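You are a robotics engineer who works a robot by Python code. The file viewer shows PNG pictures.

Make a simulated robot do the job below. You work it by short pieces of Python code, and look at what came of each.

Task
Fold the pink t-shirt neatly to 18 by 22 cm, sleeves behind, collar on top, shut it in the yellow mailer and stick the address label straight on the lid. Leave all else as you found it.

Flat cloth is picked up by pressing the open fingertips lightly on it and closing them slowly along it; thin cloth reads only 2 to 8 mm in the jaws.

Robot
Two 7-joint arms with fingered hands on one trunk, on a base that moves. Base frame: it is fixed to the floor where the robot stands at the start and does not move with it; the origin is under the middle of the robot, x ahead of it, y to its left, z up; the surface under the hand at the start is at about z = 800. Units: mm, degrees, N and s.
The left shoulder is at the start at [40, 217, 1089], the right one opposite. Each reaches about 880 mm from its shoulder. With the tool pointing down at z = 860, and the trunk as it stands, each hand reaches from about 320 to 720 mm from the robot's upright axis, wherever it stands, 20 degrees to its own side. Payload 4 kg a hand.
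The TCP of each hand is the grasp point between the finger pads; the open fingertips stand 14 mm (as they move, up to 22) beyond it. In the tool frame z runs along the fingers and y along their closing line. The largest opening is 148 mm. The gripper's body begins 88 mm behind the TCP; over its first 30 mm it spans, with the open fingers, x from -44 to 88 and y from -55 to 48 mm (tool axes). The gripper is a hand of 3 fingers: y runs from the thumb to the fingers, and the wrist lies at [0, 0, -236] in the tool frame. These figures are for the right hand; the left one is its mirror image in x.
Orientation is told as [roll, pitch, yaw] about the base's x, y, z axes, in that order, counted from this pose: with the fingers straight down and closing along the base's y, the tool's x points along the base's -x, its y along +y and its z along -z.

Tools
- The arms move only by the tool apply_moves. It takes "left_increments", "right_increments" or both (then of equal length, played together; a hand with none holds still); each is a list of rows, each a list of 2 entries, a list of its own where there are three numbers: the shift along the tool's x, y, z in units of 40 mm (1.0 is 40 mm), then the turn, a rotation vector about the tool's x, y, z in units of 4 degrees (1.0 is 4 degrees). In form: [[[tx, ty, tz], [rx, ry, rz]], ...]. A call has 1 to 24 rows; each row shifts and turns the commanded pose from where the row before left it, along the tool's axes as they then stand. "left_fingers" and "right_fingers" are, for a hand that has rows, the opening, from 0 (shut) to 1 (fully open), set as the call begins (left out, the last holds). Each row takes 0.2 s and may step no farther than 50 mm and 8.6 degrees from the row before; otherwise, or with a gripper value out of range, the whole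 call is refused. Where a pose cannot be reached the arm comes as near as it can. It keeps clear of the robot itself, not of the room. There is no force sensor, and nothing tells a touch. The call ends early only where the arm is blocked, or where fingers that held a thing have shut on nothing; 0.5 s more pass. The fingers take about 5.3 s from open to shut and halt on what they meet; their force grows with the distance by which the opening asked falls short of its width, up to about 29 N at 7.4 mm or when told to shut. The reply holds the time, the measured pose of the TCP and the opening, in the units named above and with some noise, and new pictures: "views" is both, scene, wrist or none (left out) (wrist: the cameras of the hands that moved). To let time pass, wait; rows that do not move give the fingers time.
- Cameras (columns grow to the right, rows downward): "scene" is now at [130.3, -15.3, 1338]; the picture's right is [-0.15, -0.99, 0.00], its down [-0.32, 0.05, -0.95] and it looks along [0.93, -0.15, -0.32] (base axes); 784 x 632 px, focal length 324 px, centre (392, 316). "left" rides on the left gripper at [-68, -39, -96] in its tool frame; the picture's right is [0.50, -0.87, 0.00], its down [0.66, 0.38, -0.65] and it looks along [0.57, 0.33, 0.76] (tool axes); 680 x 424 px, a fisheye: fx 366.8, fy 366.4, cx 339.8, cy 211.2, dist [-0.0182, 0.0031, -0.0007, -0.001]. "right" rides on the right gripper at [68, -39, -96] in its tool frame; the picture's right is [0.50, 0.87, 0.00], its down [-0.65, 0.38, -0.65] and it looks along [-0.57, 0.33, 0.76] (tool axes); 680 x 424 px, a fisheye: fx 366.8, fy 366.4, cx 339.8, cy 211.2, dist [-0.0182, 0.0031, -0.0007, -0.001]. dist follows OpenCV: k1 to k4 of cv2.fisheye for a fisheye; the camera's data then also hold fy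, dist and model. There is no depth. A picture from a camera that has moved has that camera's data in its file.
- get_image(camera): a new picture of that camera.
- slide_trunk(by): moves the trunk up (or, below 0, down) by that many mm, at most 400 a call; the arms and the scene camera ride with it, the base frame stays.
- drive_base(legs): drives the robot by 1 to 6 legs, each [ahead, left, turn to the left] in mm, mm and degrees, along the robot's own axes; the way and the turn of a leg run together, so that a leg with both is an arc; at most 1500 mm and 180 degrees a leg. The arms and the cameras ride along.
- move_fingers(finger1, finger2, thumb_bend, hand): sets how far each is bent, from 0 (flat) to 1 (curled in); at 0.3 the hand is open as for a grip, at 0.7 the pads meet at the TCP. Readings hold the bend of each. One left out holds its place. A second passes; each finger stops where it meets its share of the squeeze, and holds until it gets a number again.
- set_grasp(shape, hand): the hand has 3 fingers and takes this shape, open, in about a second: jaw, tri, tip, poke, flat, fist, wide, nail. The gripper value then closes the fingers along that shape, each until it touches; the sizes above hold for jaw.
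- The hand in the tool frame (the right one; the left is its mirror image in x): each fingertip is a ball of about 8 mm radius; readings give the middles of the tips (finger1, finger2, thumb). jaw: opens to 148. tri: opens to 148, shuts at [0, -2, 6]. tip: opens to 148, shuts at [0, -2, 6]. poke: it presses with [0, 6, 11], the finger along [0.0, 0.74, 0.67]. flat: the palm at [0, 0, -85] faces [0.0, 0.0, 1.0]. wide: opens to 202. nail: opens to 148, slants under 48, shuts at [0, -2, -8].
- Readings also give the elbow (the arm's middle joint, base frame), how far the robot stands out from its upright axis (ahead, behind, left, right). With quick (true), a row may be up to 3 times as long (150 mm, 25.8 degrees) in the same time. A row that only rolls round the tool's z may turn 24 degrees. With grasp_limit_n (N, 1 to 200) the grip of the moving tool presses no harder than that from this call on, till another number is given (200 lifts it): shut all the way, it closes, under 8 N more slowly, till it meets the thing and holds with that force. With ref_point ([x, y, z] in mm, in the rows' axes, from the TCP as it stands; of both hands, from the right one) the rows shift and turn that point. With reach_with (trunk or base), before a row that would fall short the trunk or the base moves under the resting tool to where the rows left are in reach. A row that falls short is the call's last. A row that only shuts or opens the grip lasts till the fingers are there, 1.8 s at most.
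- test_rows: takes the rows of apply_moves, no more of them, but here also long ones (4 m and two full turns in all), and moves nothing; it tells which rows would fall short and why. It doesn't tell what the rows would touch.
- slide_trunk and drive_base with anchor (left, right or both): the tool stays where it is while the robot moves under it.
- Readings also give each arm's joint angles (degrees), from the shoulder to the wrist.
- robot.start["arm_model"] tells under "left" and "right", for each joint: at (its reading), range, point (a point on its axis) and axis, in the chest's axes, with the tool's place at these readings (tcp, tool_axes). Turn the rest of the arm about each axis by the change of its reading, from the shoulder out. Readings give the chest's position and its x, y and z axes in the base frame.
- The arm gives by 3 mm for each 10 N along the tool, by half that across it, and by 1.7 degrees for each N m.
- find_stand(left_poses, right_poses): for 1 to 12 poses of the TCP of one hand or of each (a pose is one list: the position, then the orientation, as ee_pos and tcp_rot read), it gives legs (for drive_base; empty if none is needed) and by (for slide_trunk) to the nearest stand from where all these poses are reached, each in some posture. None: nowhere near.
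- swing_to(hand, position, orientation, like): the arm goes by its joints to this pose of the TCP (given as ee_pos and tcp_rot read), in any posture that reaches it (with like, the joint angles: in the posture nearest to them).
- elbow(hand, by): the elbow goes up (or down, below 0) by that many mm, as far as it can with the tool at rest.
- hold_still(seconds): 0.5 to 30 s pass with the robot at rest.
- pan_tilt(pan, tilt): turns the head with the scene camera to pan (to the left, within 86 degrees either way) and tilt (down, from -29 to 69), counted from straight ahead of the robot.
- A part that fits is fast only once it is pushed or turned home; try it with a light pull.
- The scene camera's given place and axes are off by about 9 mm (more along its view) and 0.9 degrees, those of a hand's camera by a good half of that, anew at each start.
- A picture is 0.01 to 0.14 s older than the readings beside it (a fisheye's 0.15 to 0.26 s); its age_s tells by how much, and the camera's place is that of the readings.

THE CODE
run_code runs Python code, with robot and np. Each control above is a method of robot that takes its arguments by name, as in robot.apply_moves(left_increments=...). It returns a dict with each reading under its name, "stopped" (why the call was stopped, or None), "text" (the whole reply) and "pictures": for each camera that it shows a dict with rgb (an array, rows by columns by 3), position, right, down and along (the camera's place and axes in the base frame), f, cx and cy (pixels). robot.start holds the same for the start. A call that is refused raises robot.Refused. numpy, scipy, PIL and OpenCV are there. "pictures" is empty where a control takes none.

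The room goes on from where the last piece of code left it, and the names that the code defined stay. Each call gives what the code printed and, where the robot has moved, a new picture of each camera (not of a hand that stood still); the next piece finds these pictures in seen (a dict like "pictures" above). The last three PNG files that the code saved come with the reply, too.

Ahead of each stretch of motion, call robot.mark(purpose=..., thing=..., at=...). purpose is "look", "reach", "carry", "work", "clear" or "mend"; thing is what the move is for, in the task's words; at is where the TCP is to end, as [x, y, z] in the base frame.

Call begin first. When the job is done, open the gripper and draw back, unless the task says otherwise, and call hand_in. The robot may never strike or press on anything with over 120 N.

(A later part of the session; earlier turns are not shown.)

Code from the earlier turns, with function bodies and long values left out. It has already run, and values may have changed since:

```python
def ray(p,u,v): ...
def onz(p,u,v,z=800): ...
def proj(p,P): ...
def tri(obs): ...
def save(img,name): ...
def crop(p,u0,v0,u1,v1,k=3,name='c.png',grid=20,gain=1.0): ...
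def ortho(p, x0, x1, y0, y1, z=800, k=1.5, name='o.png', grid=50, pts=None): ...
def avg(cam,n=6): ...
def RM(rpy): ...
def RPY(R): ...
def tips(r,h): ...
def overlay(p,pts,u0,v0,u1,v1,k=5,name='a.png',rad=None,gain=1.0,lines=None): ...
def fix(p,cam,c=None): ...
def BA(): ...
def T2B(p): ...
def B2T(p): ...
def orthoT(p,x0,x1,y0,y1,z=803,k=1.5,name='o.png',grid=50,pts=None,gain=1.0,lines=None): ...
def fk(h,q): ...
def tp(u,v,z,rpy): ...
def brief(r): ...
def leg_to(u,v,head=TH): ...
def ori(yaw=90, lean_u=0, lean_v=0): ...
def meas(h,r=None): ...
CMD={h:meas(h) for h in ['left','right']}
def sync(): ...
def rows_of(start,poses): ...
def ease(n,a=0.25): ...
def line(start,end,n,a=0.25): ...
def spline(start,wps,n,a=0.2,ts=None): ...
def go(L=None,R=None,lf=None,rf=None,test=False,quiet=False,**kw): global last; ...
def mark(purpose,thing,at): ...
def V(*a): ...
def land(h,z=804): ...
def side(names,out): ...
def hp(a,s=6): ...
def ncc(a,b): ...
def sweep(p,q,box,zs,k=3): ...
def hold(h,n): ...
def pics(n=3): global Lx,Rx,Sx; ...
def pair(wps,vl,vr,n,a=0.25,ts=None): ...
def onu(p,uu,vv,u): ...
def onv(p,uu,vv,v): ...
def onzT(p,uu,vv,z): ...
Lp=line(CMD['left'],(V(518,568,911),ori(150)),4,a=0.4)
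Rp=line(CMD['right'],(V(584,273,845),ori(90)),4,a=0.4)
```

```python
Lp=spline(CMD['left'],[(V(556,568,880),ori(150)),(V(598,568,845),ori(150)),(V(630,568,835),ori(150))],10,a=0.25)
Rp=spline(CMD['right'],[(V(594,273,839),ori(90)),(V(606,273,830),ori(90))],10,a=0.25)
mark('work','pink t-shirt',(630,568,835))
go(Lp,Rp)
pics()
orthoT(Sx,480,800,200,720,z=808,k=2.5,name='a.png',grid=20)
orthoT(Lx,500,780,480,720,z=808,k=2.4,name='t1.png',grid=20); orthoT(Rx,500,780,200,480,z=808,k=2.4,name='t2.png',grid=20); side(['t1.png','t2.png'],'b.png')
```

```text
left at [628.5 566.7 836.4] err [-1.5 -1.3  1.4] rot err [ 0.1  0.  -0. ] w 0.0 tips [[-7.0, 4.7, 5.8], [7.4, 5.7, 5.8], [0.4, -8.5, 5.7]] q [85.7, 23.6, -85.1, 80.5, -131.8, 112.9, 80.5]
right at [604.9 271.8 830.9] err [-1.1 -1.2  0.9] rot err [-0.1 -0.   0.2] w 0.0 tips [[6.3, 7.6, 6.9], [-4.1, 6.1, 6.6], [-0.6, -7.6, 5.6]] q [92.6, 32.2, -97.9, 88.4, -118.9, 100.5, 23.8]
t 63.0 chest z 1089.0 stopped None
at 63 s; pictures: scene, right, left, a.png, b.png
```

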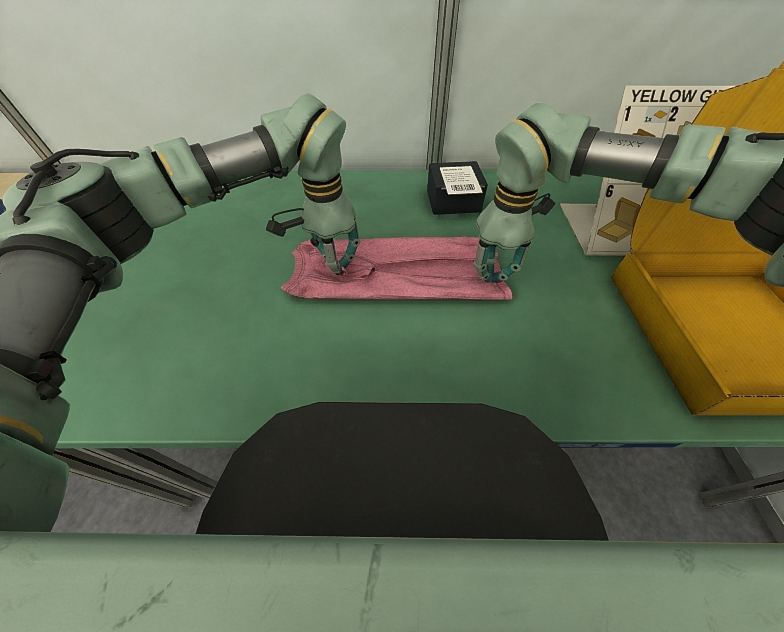

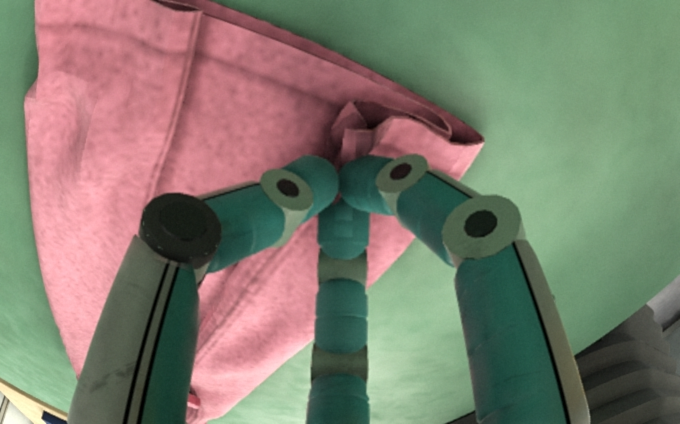

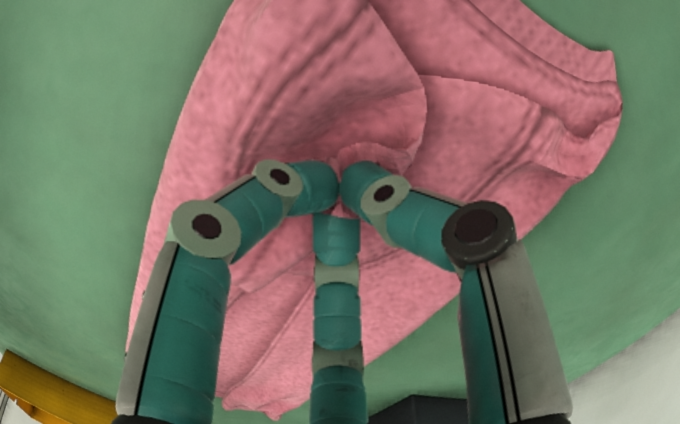

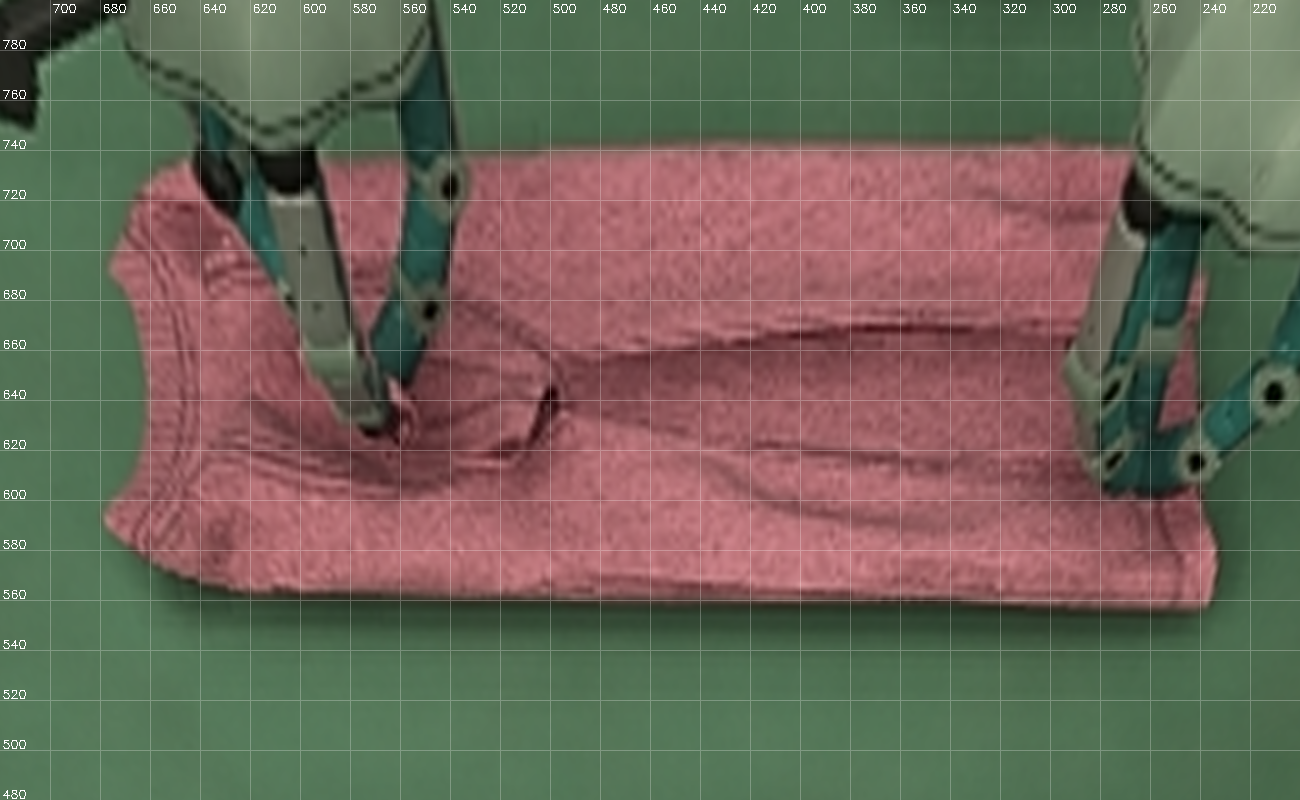

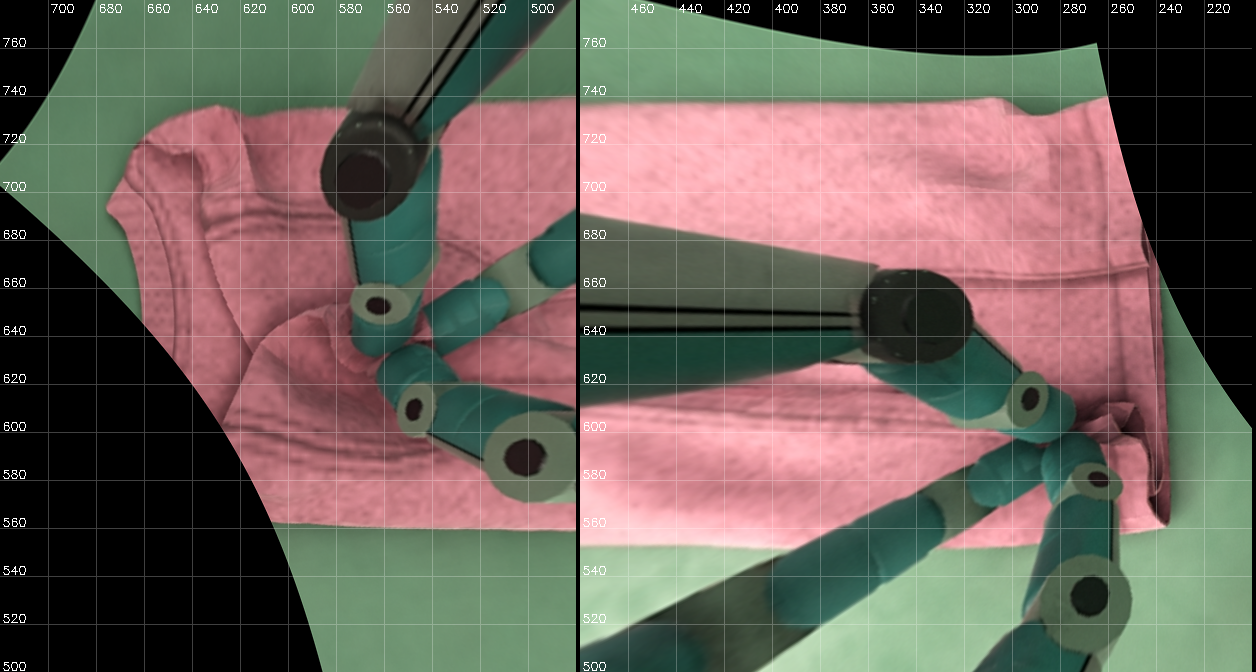

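```python
Lp=line(CMD['left'],(V(668,568,833),ori(150)),5,a=0.3)
Rp=line(CMD['right'],(V(608,273,826),ori(90)),5,a=0.3)
mark('work','pink t-shirt',(668,568,833))
go(Lp,Rp)
pics()
orthoT(Sx,480,800,200,720,z=808,k=2.5,name='a.png',grid=20)
```

```text
left at [666.3 566.5 834.6] err [-1.7 -1.5  1.6] rot err [ 0.1  0.  -0. ] w 0.0 tips [[-7.0, 4.7, 5.8], [7.4, 5.7, 5.8], [0.4, -8.5, 5.7]] q [86.5, 19.2, -86.2, 67.7, -130.5, 111.1, 73.2]
right at [607.2 271.3 826.9] err [-0.8 -1.7  0.9] rot err [-0.1 -0.   0.2] w 0.0 tips [[6.3, 7.6, 6.9], [-4.1, 6.1, 6.6], [-0.6, -7.6, 5.6]] q [92.2, 32.0, -98.0, 87.7, -119.0, 100.1, 23.5]
t 64.6 chest z 1089.0 stopped None
at 65 s; pictures: scene, right, left, a.png
```

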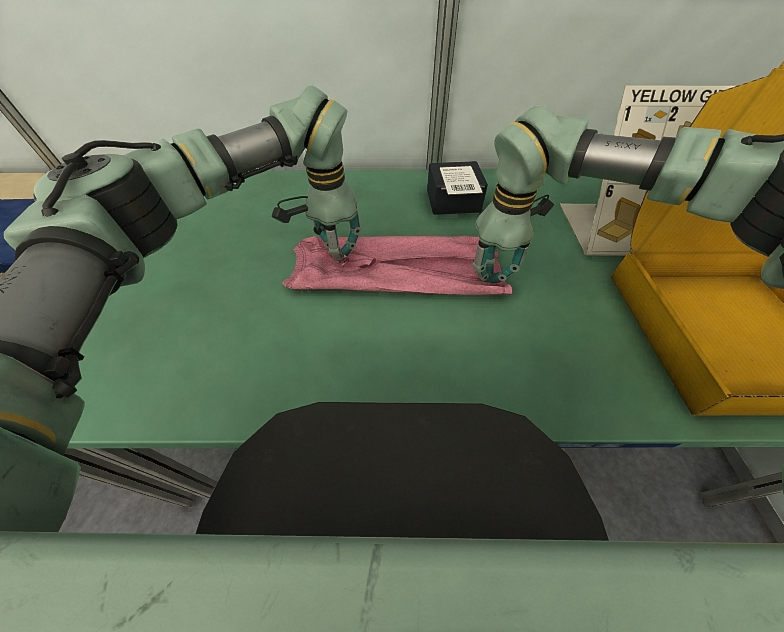

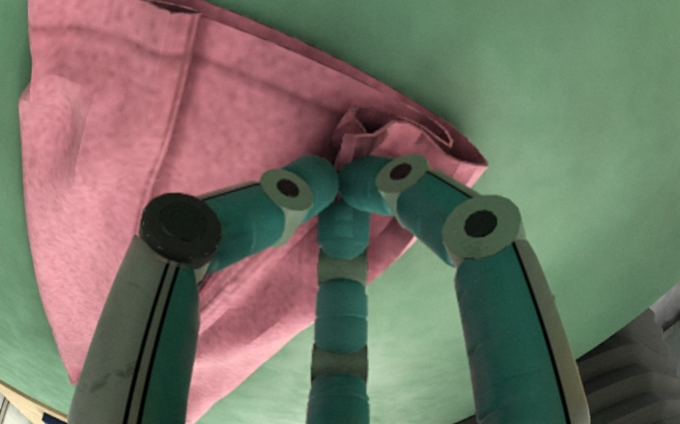

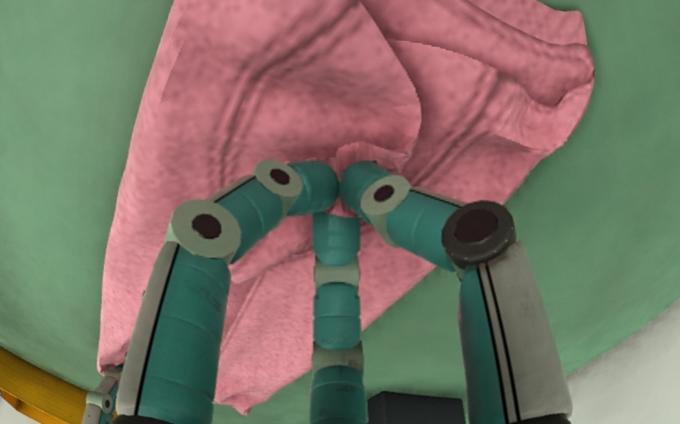

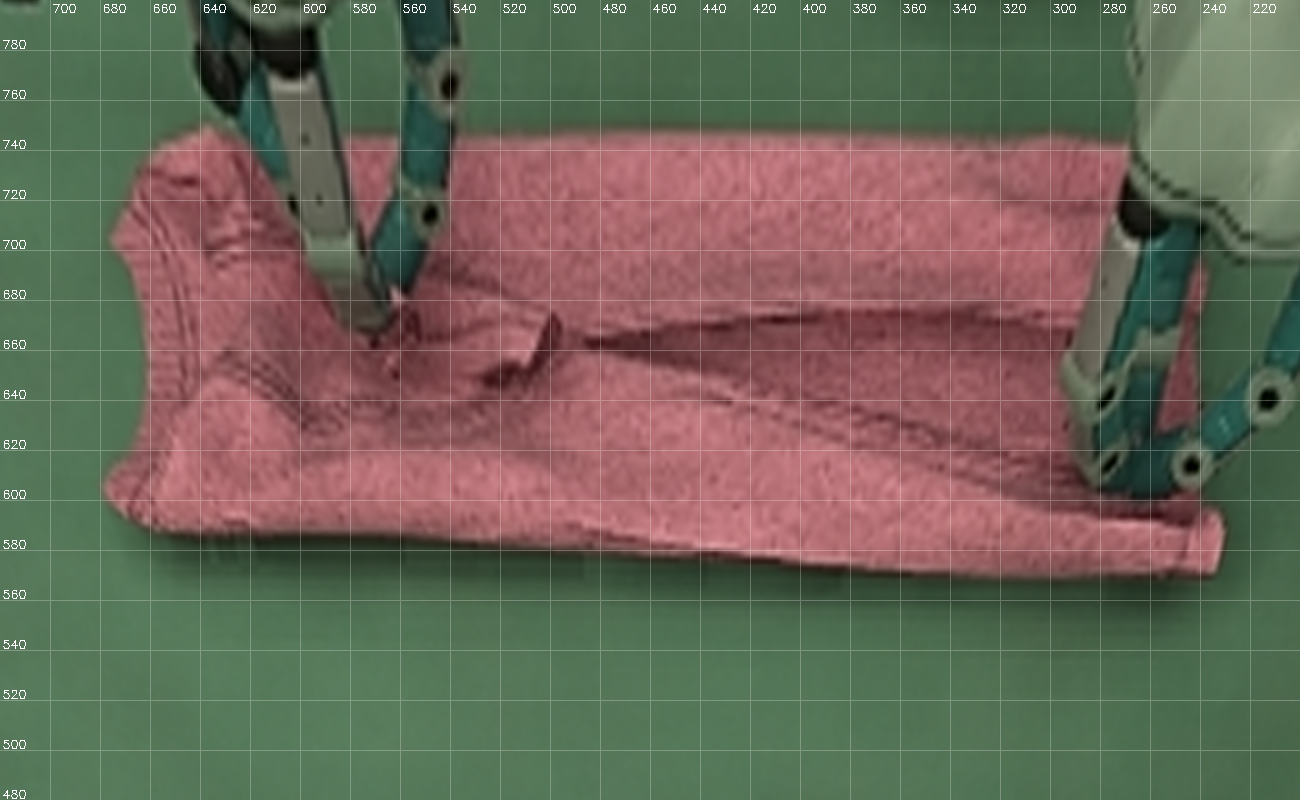

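```python
Lp=spline(CMD['left'],[(V(648,568,841),ori(150)),(V(624,568,838),ori(150))],6,a=0.3)
Rp=line(CMD['right'],(V(603,273,830),ori(90)),6,a=0.3)
mark('mend','pink t-shirt',(624,568,838))
go(Lp,Rp)
pics()
orthoT(Sx,480,800,200,720,z=808,k=2.5,name='a.png',grid=20)
orthoT(Lx,500,780,480,720,z=808,k=2.4,name='t1.png',grid=20); orthoT(Rx,500,780,200,480,z=808,k=2.4,name='t2.png',grid=20); side(['t1.png','t2.png'],'b.png')
```

```text
left at [623.7 566.6 839.4] err [-0.3 -1.4  1.4] rot err [ 0.1 -0.2  0. ] w 0.0 tips [[-7.0, 4.7, 5.8], [7.4, 5.7, 5.8], [0.4, -8.5, 5.7]] q [85.4, 24.1, -84.0, 82.3, -133.0, 114.4, 80.9]
right at [602.3 271.1 830.1] err [-0.7 -1.9  0.1] rot err [-0.1 -0.   0.2] w 0.0 tips [[6.3, 7.6, 6.9], [-4.1, 6.1, 6.6], [-0.6, -7.6, 5.6]] q [92.7, 32.6, -97.9, 89.1, -118.9, 100.5, 24.2]
t 66.6 chest z 1087.6 stopped None
at 67 s; pictures: scene, right, left, a.png, b.png
```

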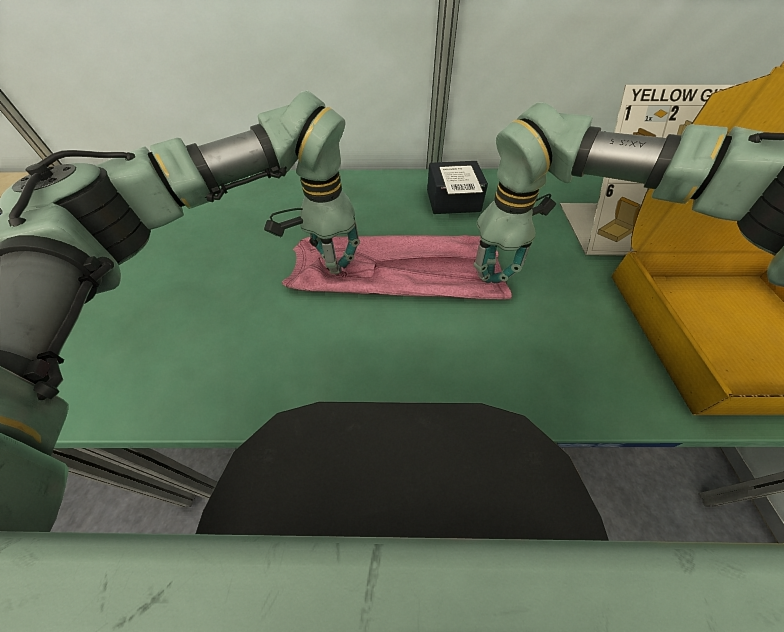

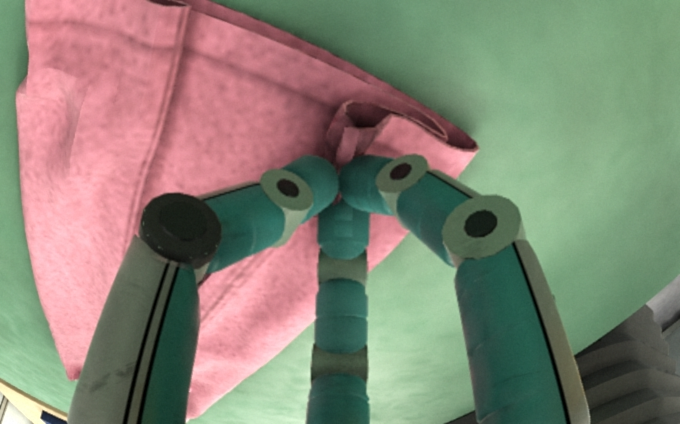

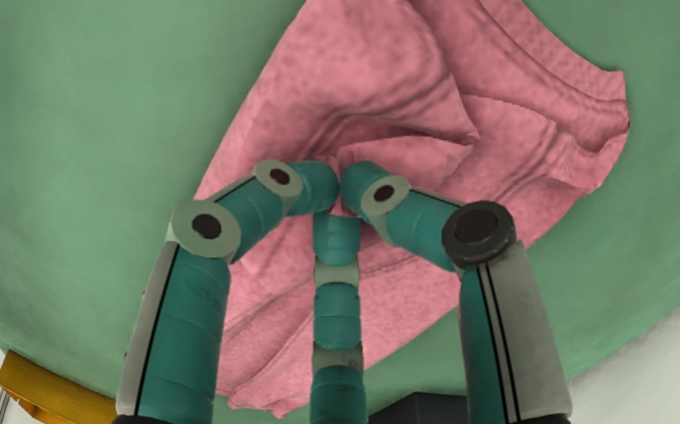

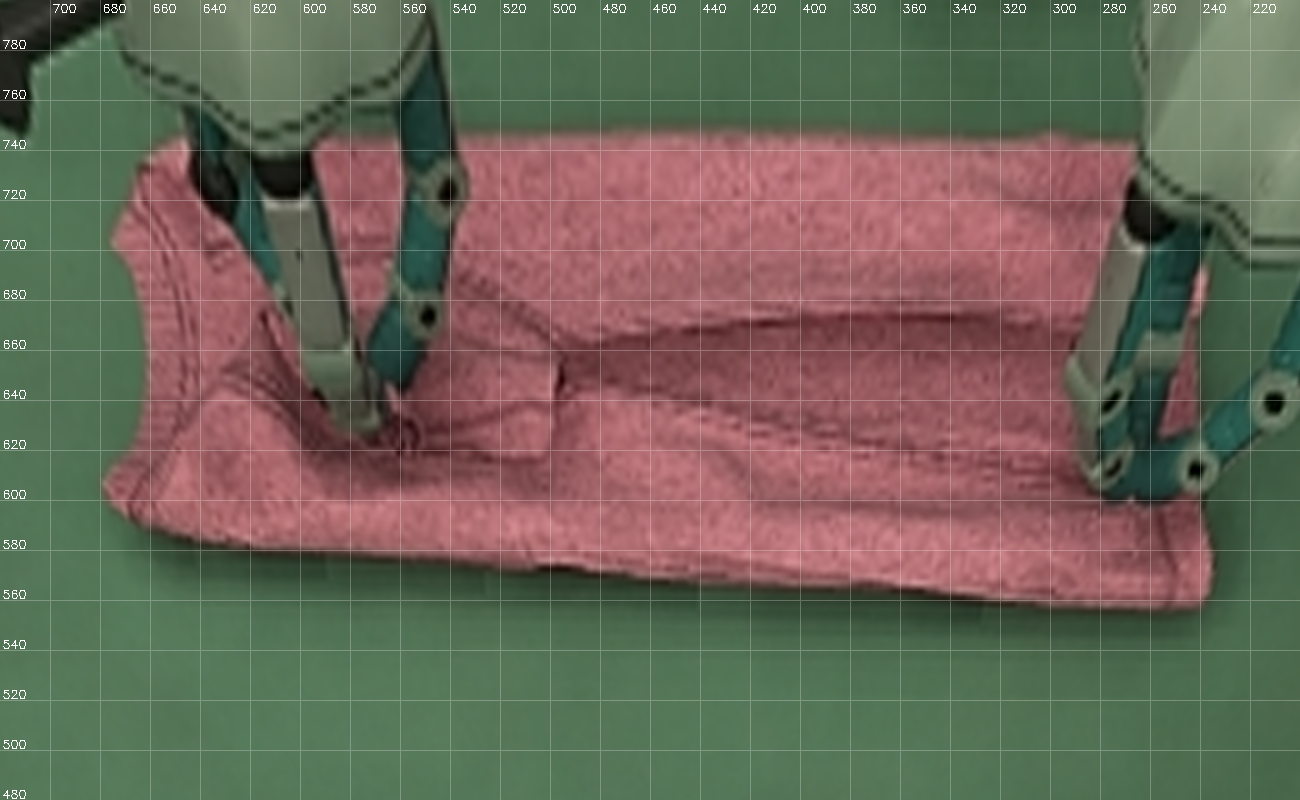

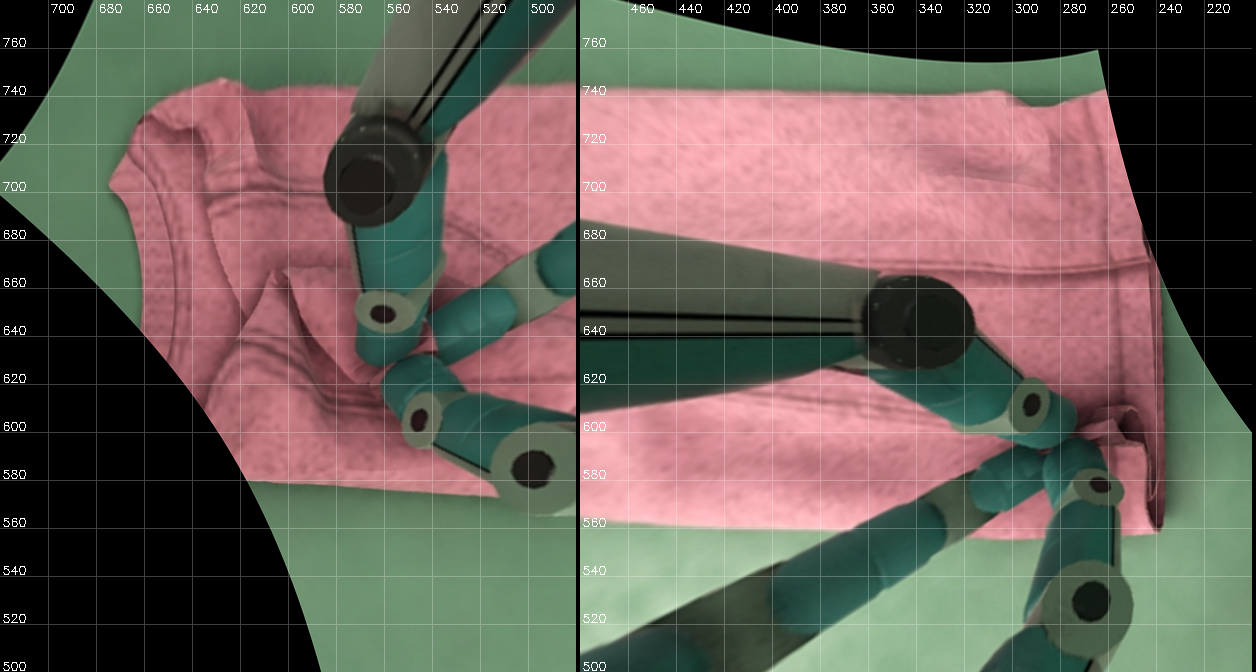

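```python
Lp=spline(CMD['left'],[(V(600,568,885),ori(150)),(V(556,568,918),ori(150)),(V(522,568,912),ori(150))],10,a=0.3)
Rp=line(CMD['right'],(V(586,273,844),ori(90)),10,a=0.3)
mark('mend','pink t-shirt',(522,568,912))
go(Lp,Rp)
pics()
orthoT(Sx,480,800,200,720,z=806,k=2.5,name='a.png',grid=20)
```

```text
left at [521.4 566.3 913.6] err [-0.6 -1.7  1.6] rot err [ 0.1  0.2 -0. ] w 0.0 tips [[-7.0, 4.7, 5.8], [7.4, 5.7, 5.8], [0.4, -8.5, 5.7]] q [91.4, 30.8, -79.8, 107.8, -129.3, 124.7, 94.7]
right at [584.8 271.9 844.9] err [-1.2 -1.1  0.9] rot err [-0.1 -0.   0.2] w 0.0 tips [[6.3, 7.6, 6.9], [-4.1, 6.1, 6.6], [-0.6, -7.6, 5.6]] q [94.2, 34.3, -97.5, 94.0, -118.8, 102.0, 26.6]
t 69.3 chest z 1087.6 stopped None
at 69 s; pictures: scene, right, left, a.png
```

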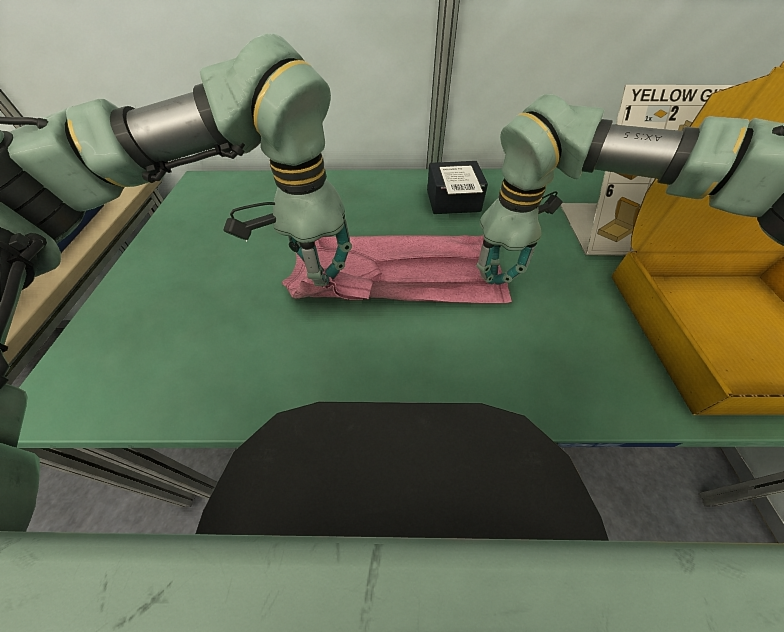

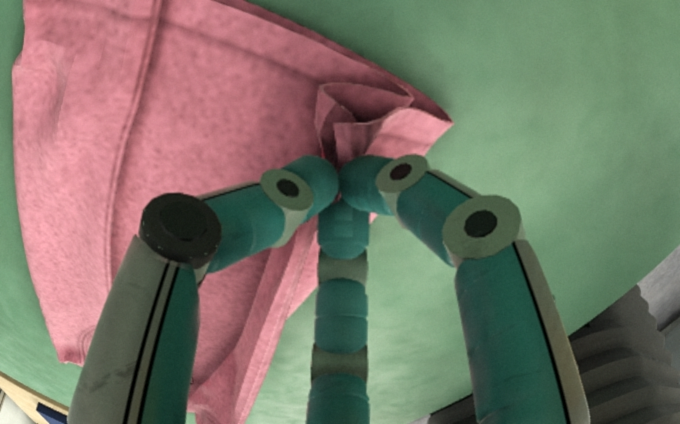

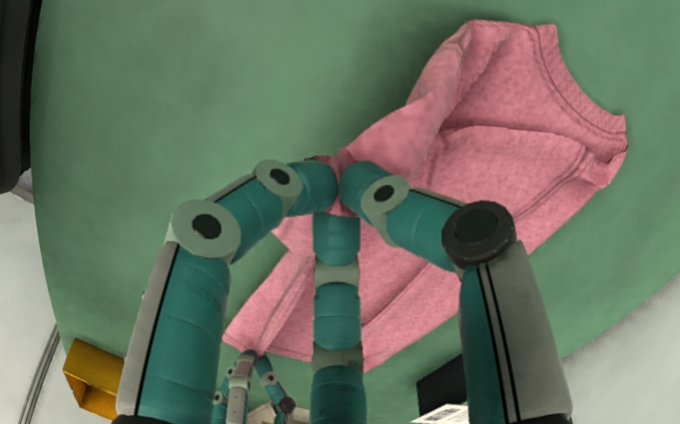

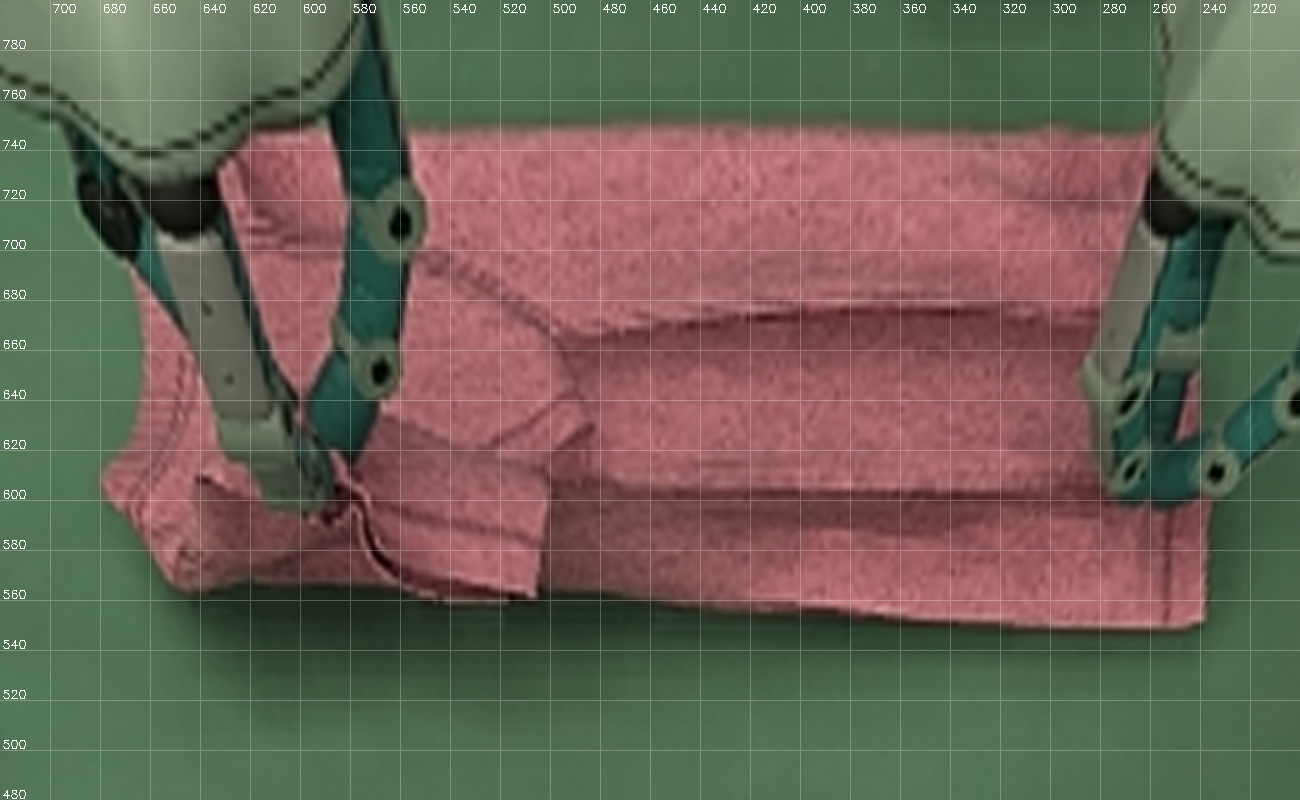

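```python
Lp=spline(CMD['left'],[(V(552,568,879),ori(150)),(V(596,568,846),ori(150)),(V(628,568,836),ori(150))],10,a=0.25)
Rp=spline(CMD['right'],[(V(597,273,839),ori(90)),(V(610,273,829),ori(90))],10,a=0.25)
mark('work','pink t-shirt',(628,568,836))
go(Lp,Rp)
pics()
orthoT(Sx,480,800,200,720,z=808,k=2.5,name='a.png',grid=20)
orthoT(Lx,500,780,480,720,z=808,k=2.4,name='t1.png',grid=20); orthoT(Rx,500,780,200,480,z=808,k=2.4,name='t2.png',grid=20); side(['t1.png','t2.png'],'b.png')
```

```text
left at [626.5 567.2 837.6] err [-1.5 -0.8  1.6] rot err [ 0.1  0.  -0.1] w 0.0 tips [[-7.0, 4.7, 5.8], [7.4, 5.7, 5.8], [0.4, -8.5, 5.7]] q [85.8, 23.9, -84.9, 81.2, -131.9, 113.4, 80.6]
right at [608.9 271.2 829.9] err [-1.1 -1.8  0.9] rot err [-0.1 -0.   0.3] w 0.0 tips [[6.3, 7.6, 6.9], [-2.7, 5.6, 7.4], [-0.6, -7.6, 5.6]] q [92.7, 31.9, -98.1, 87.2, -118.6, 100.4, 23.0]
t 71.9 chest z 1087.6 stopped None
at 72 s; pictures: scene, right, left, a.png, b.png
```

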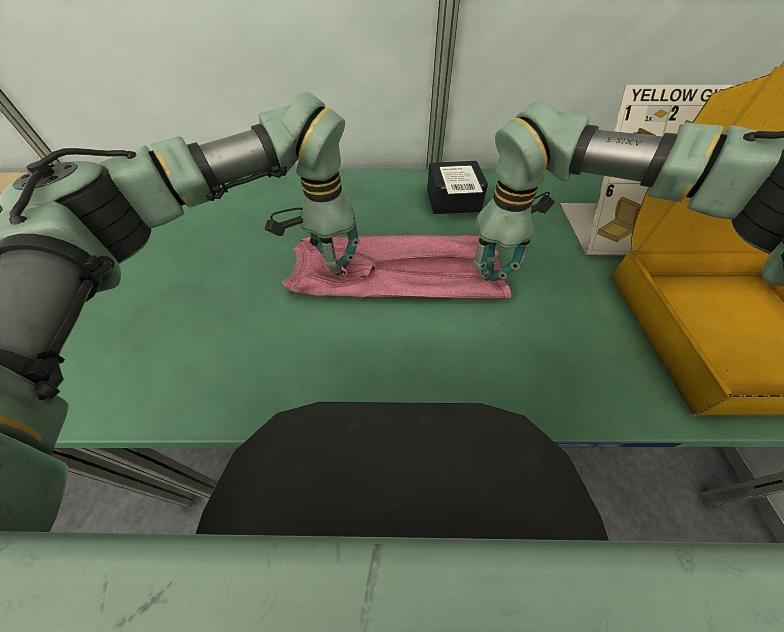

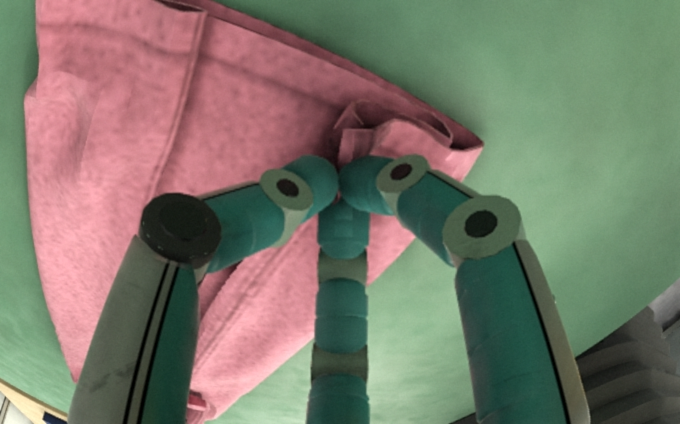

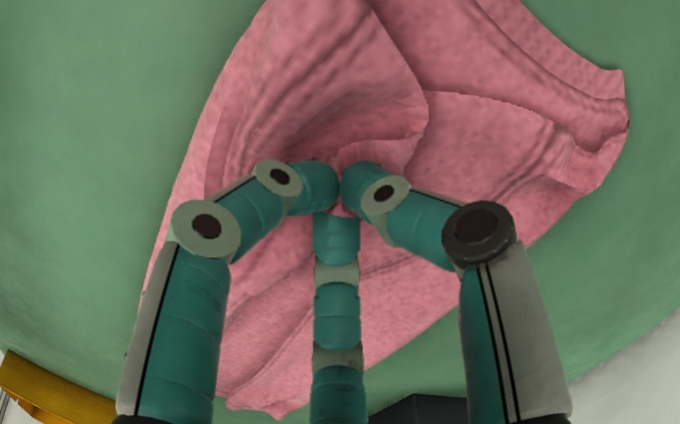

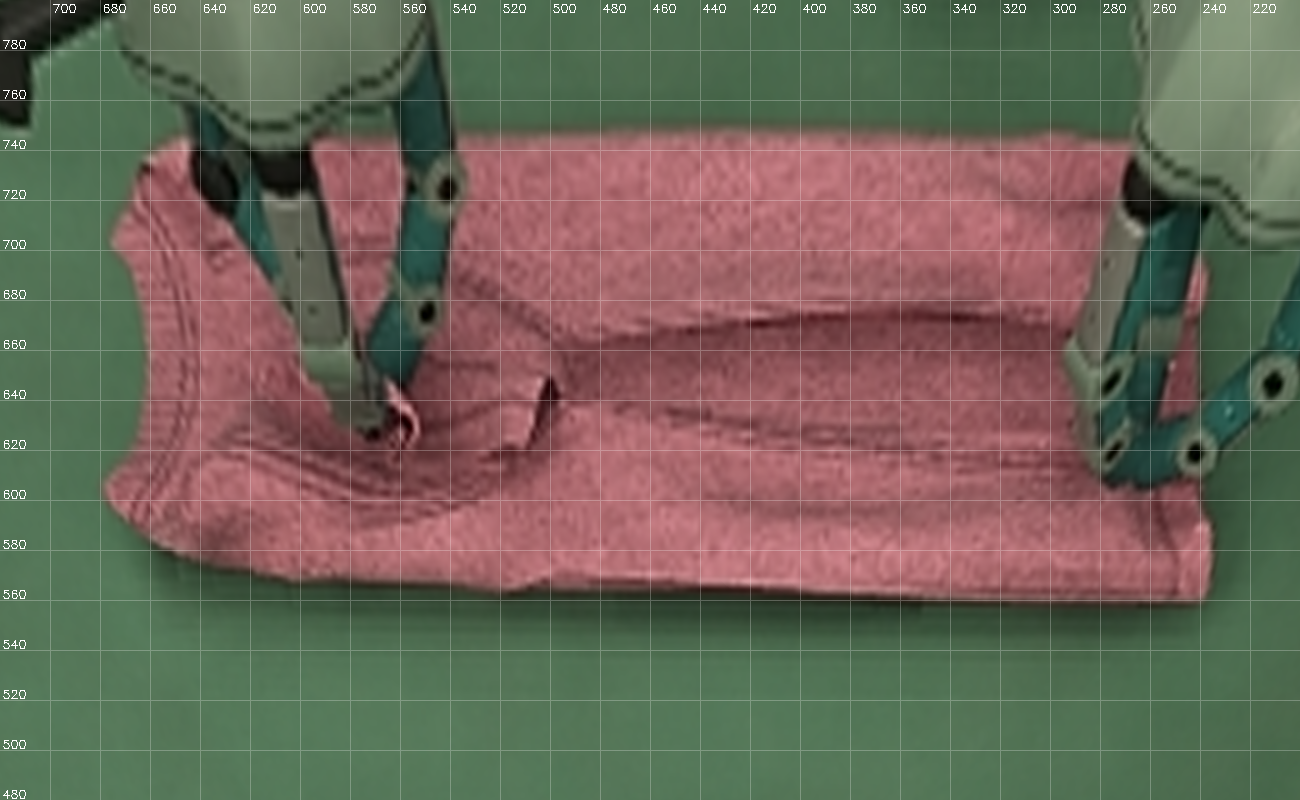

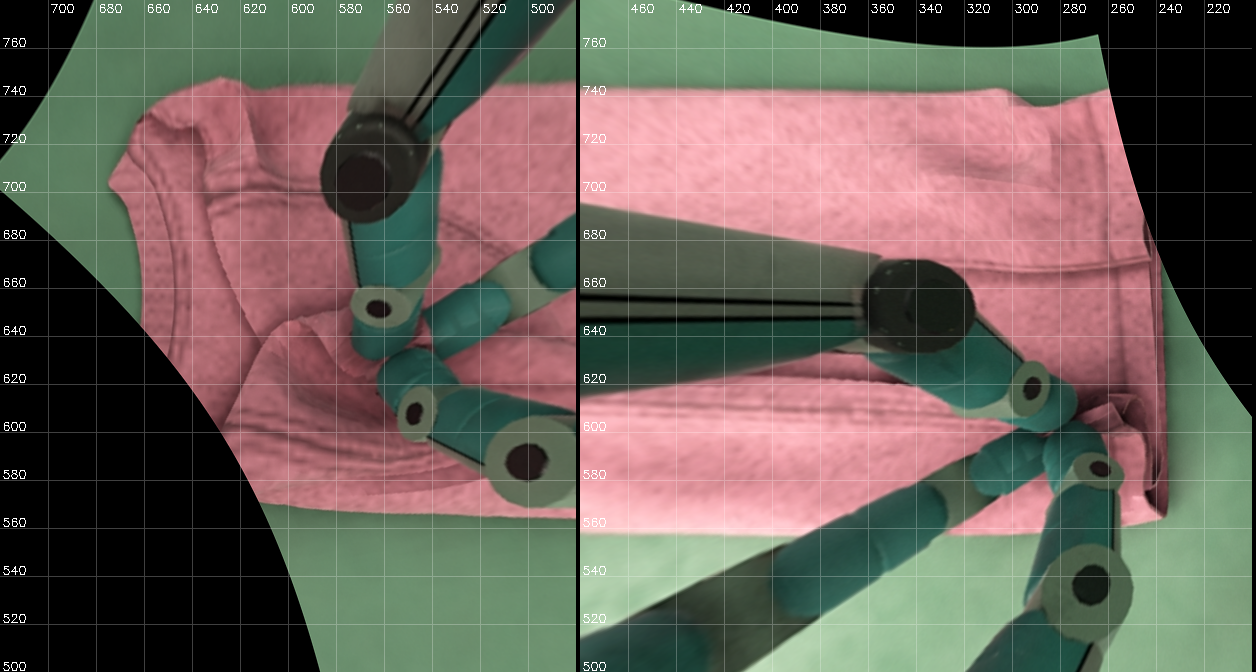

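```python
Lp=hold('left',4)+spline(CMD['left'],[(V(628,568,870),ori(150)),(V(610,545,925),ori(140))],7,a=0.3)
Rp=hold('right',4)+spline(CMD['right'],[(V(610,273,865),ori(90)),(V(620,250,920),ori(90))],7,a=0.3)
mark('clear','pink t-shirt',(620,250,920))
go(Lp,Rp,lf=0.28,rf=0.28)
pics()
orthoT(Sx,480,800,200,720,z=808,k=2.5,name='a.png',grid=20)
orthoT(Lx,500,780,440,720,z=808,k=2.4,name='t1.png',grid=20); orthoT(Rx,500,780,200,480,z=808,k=2.4,name='t2.png',grid=20); side(['t1.png','t2.png'],'b.png')
```

```text
left at [608.9 543.6 926.4] err [-1.1 -1.4  1.4] rot err [ 0.2 -0.1  0.2] w 42.0 tips [[-24.8, 14.7, 6.4], [23.6, 14.8, 6.1], [0.2, -29.2, 6.2]] q [96.1, 22.0, -85.6, 83.4, -126.5, 120.1, 72.0]
right at [619.2 248.1 920.7] err [-0.8 -1.9  0.7] rot err [0.  0.  0.2] w 41.2 tips [[25.4, 15.4, 6.3], [-25.1, 15.1, 5.6], [-0.1, -29.2, 5.8]] q [103.0, 32.9, -98.9, 83.2, -114.1, 108.7, 13.4]
t 75.5 chest z 1087.6 stopped None
at 75 s; pictures: scene, right, left, a.png, b.png
```

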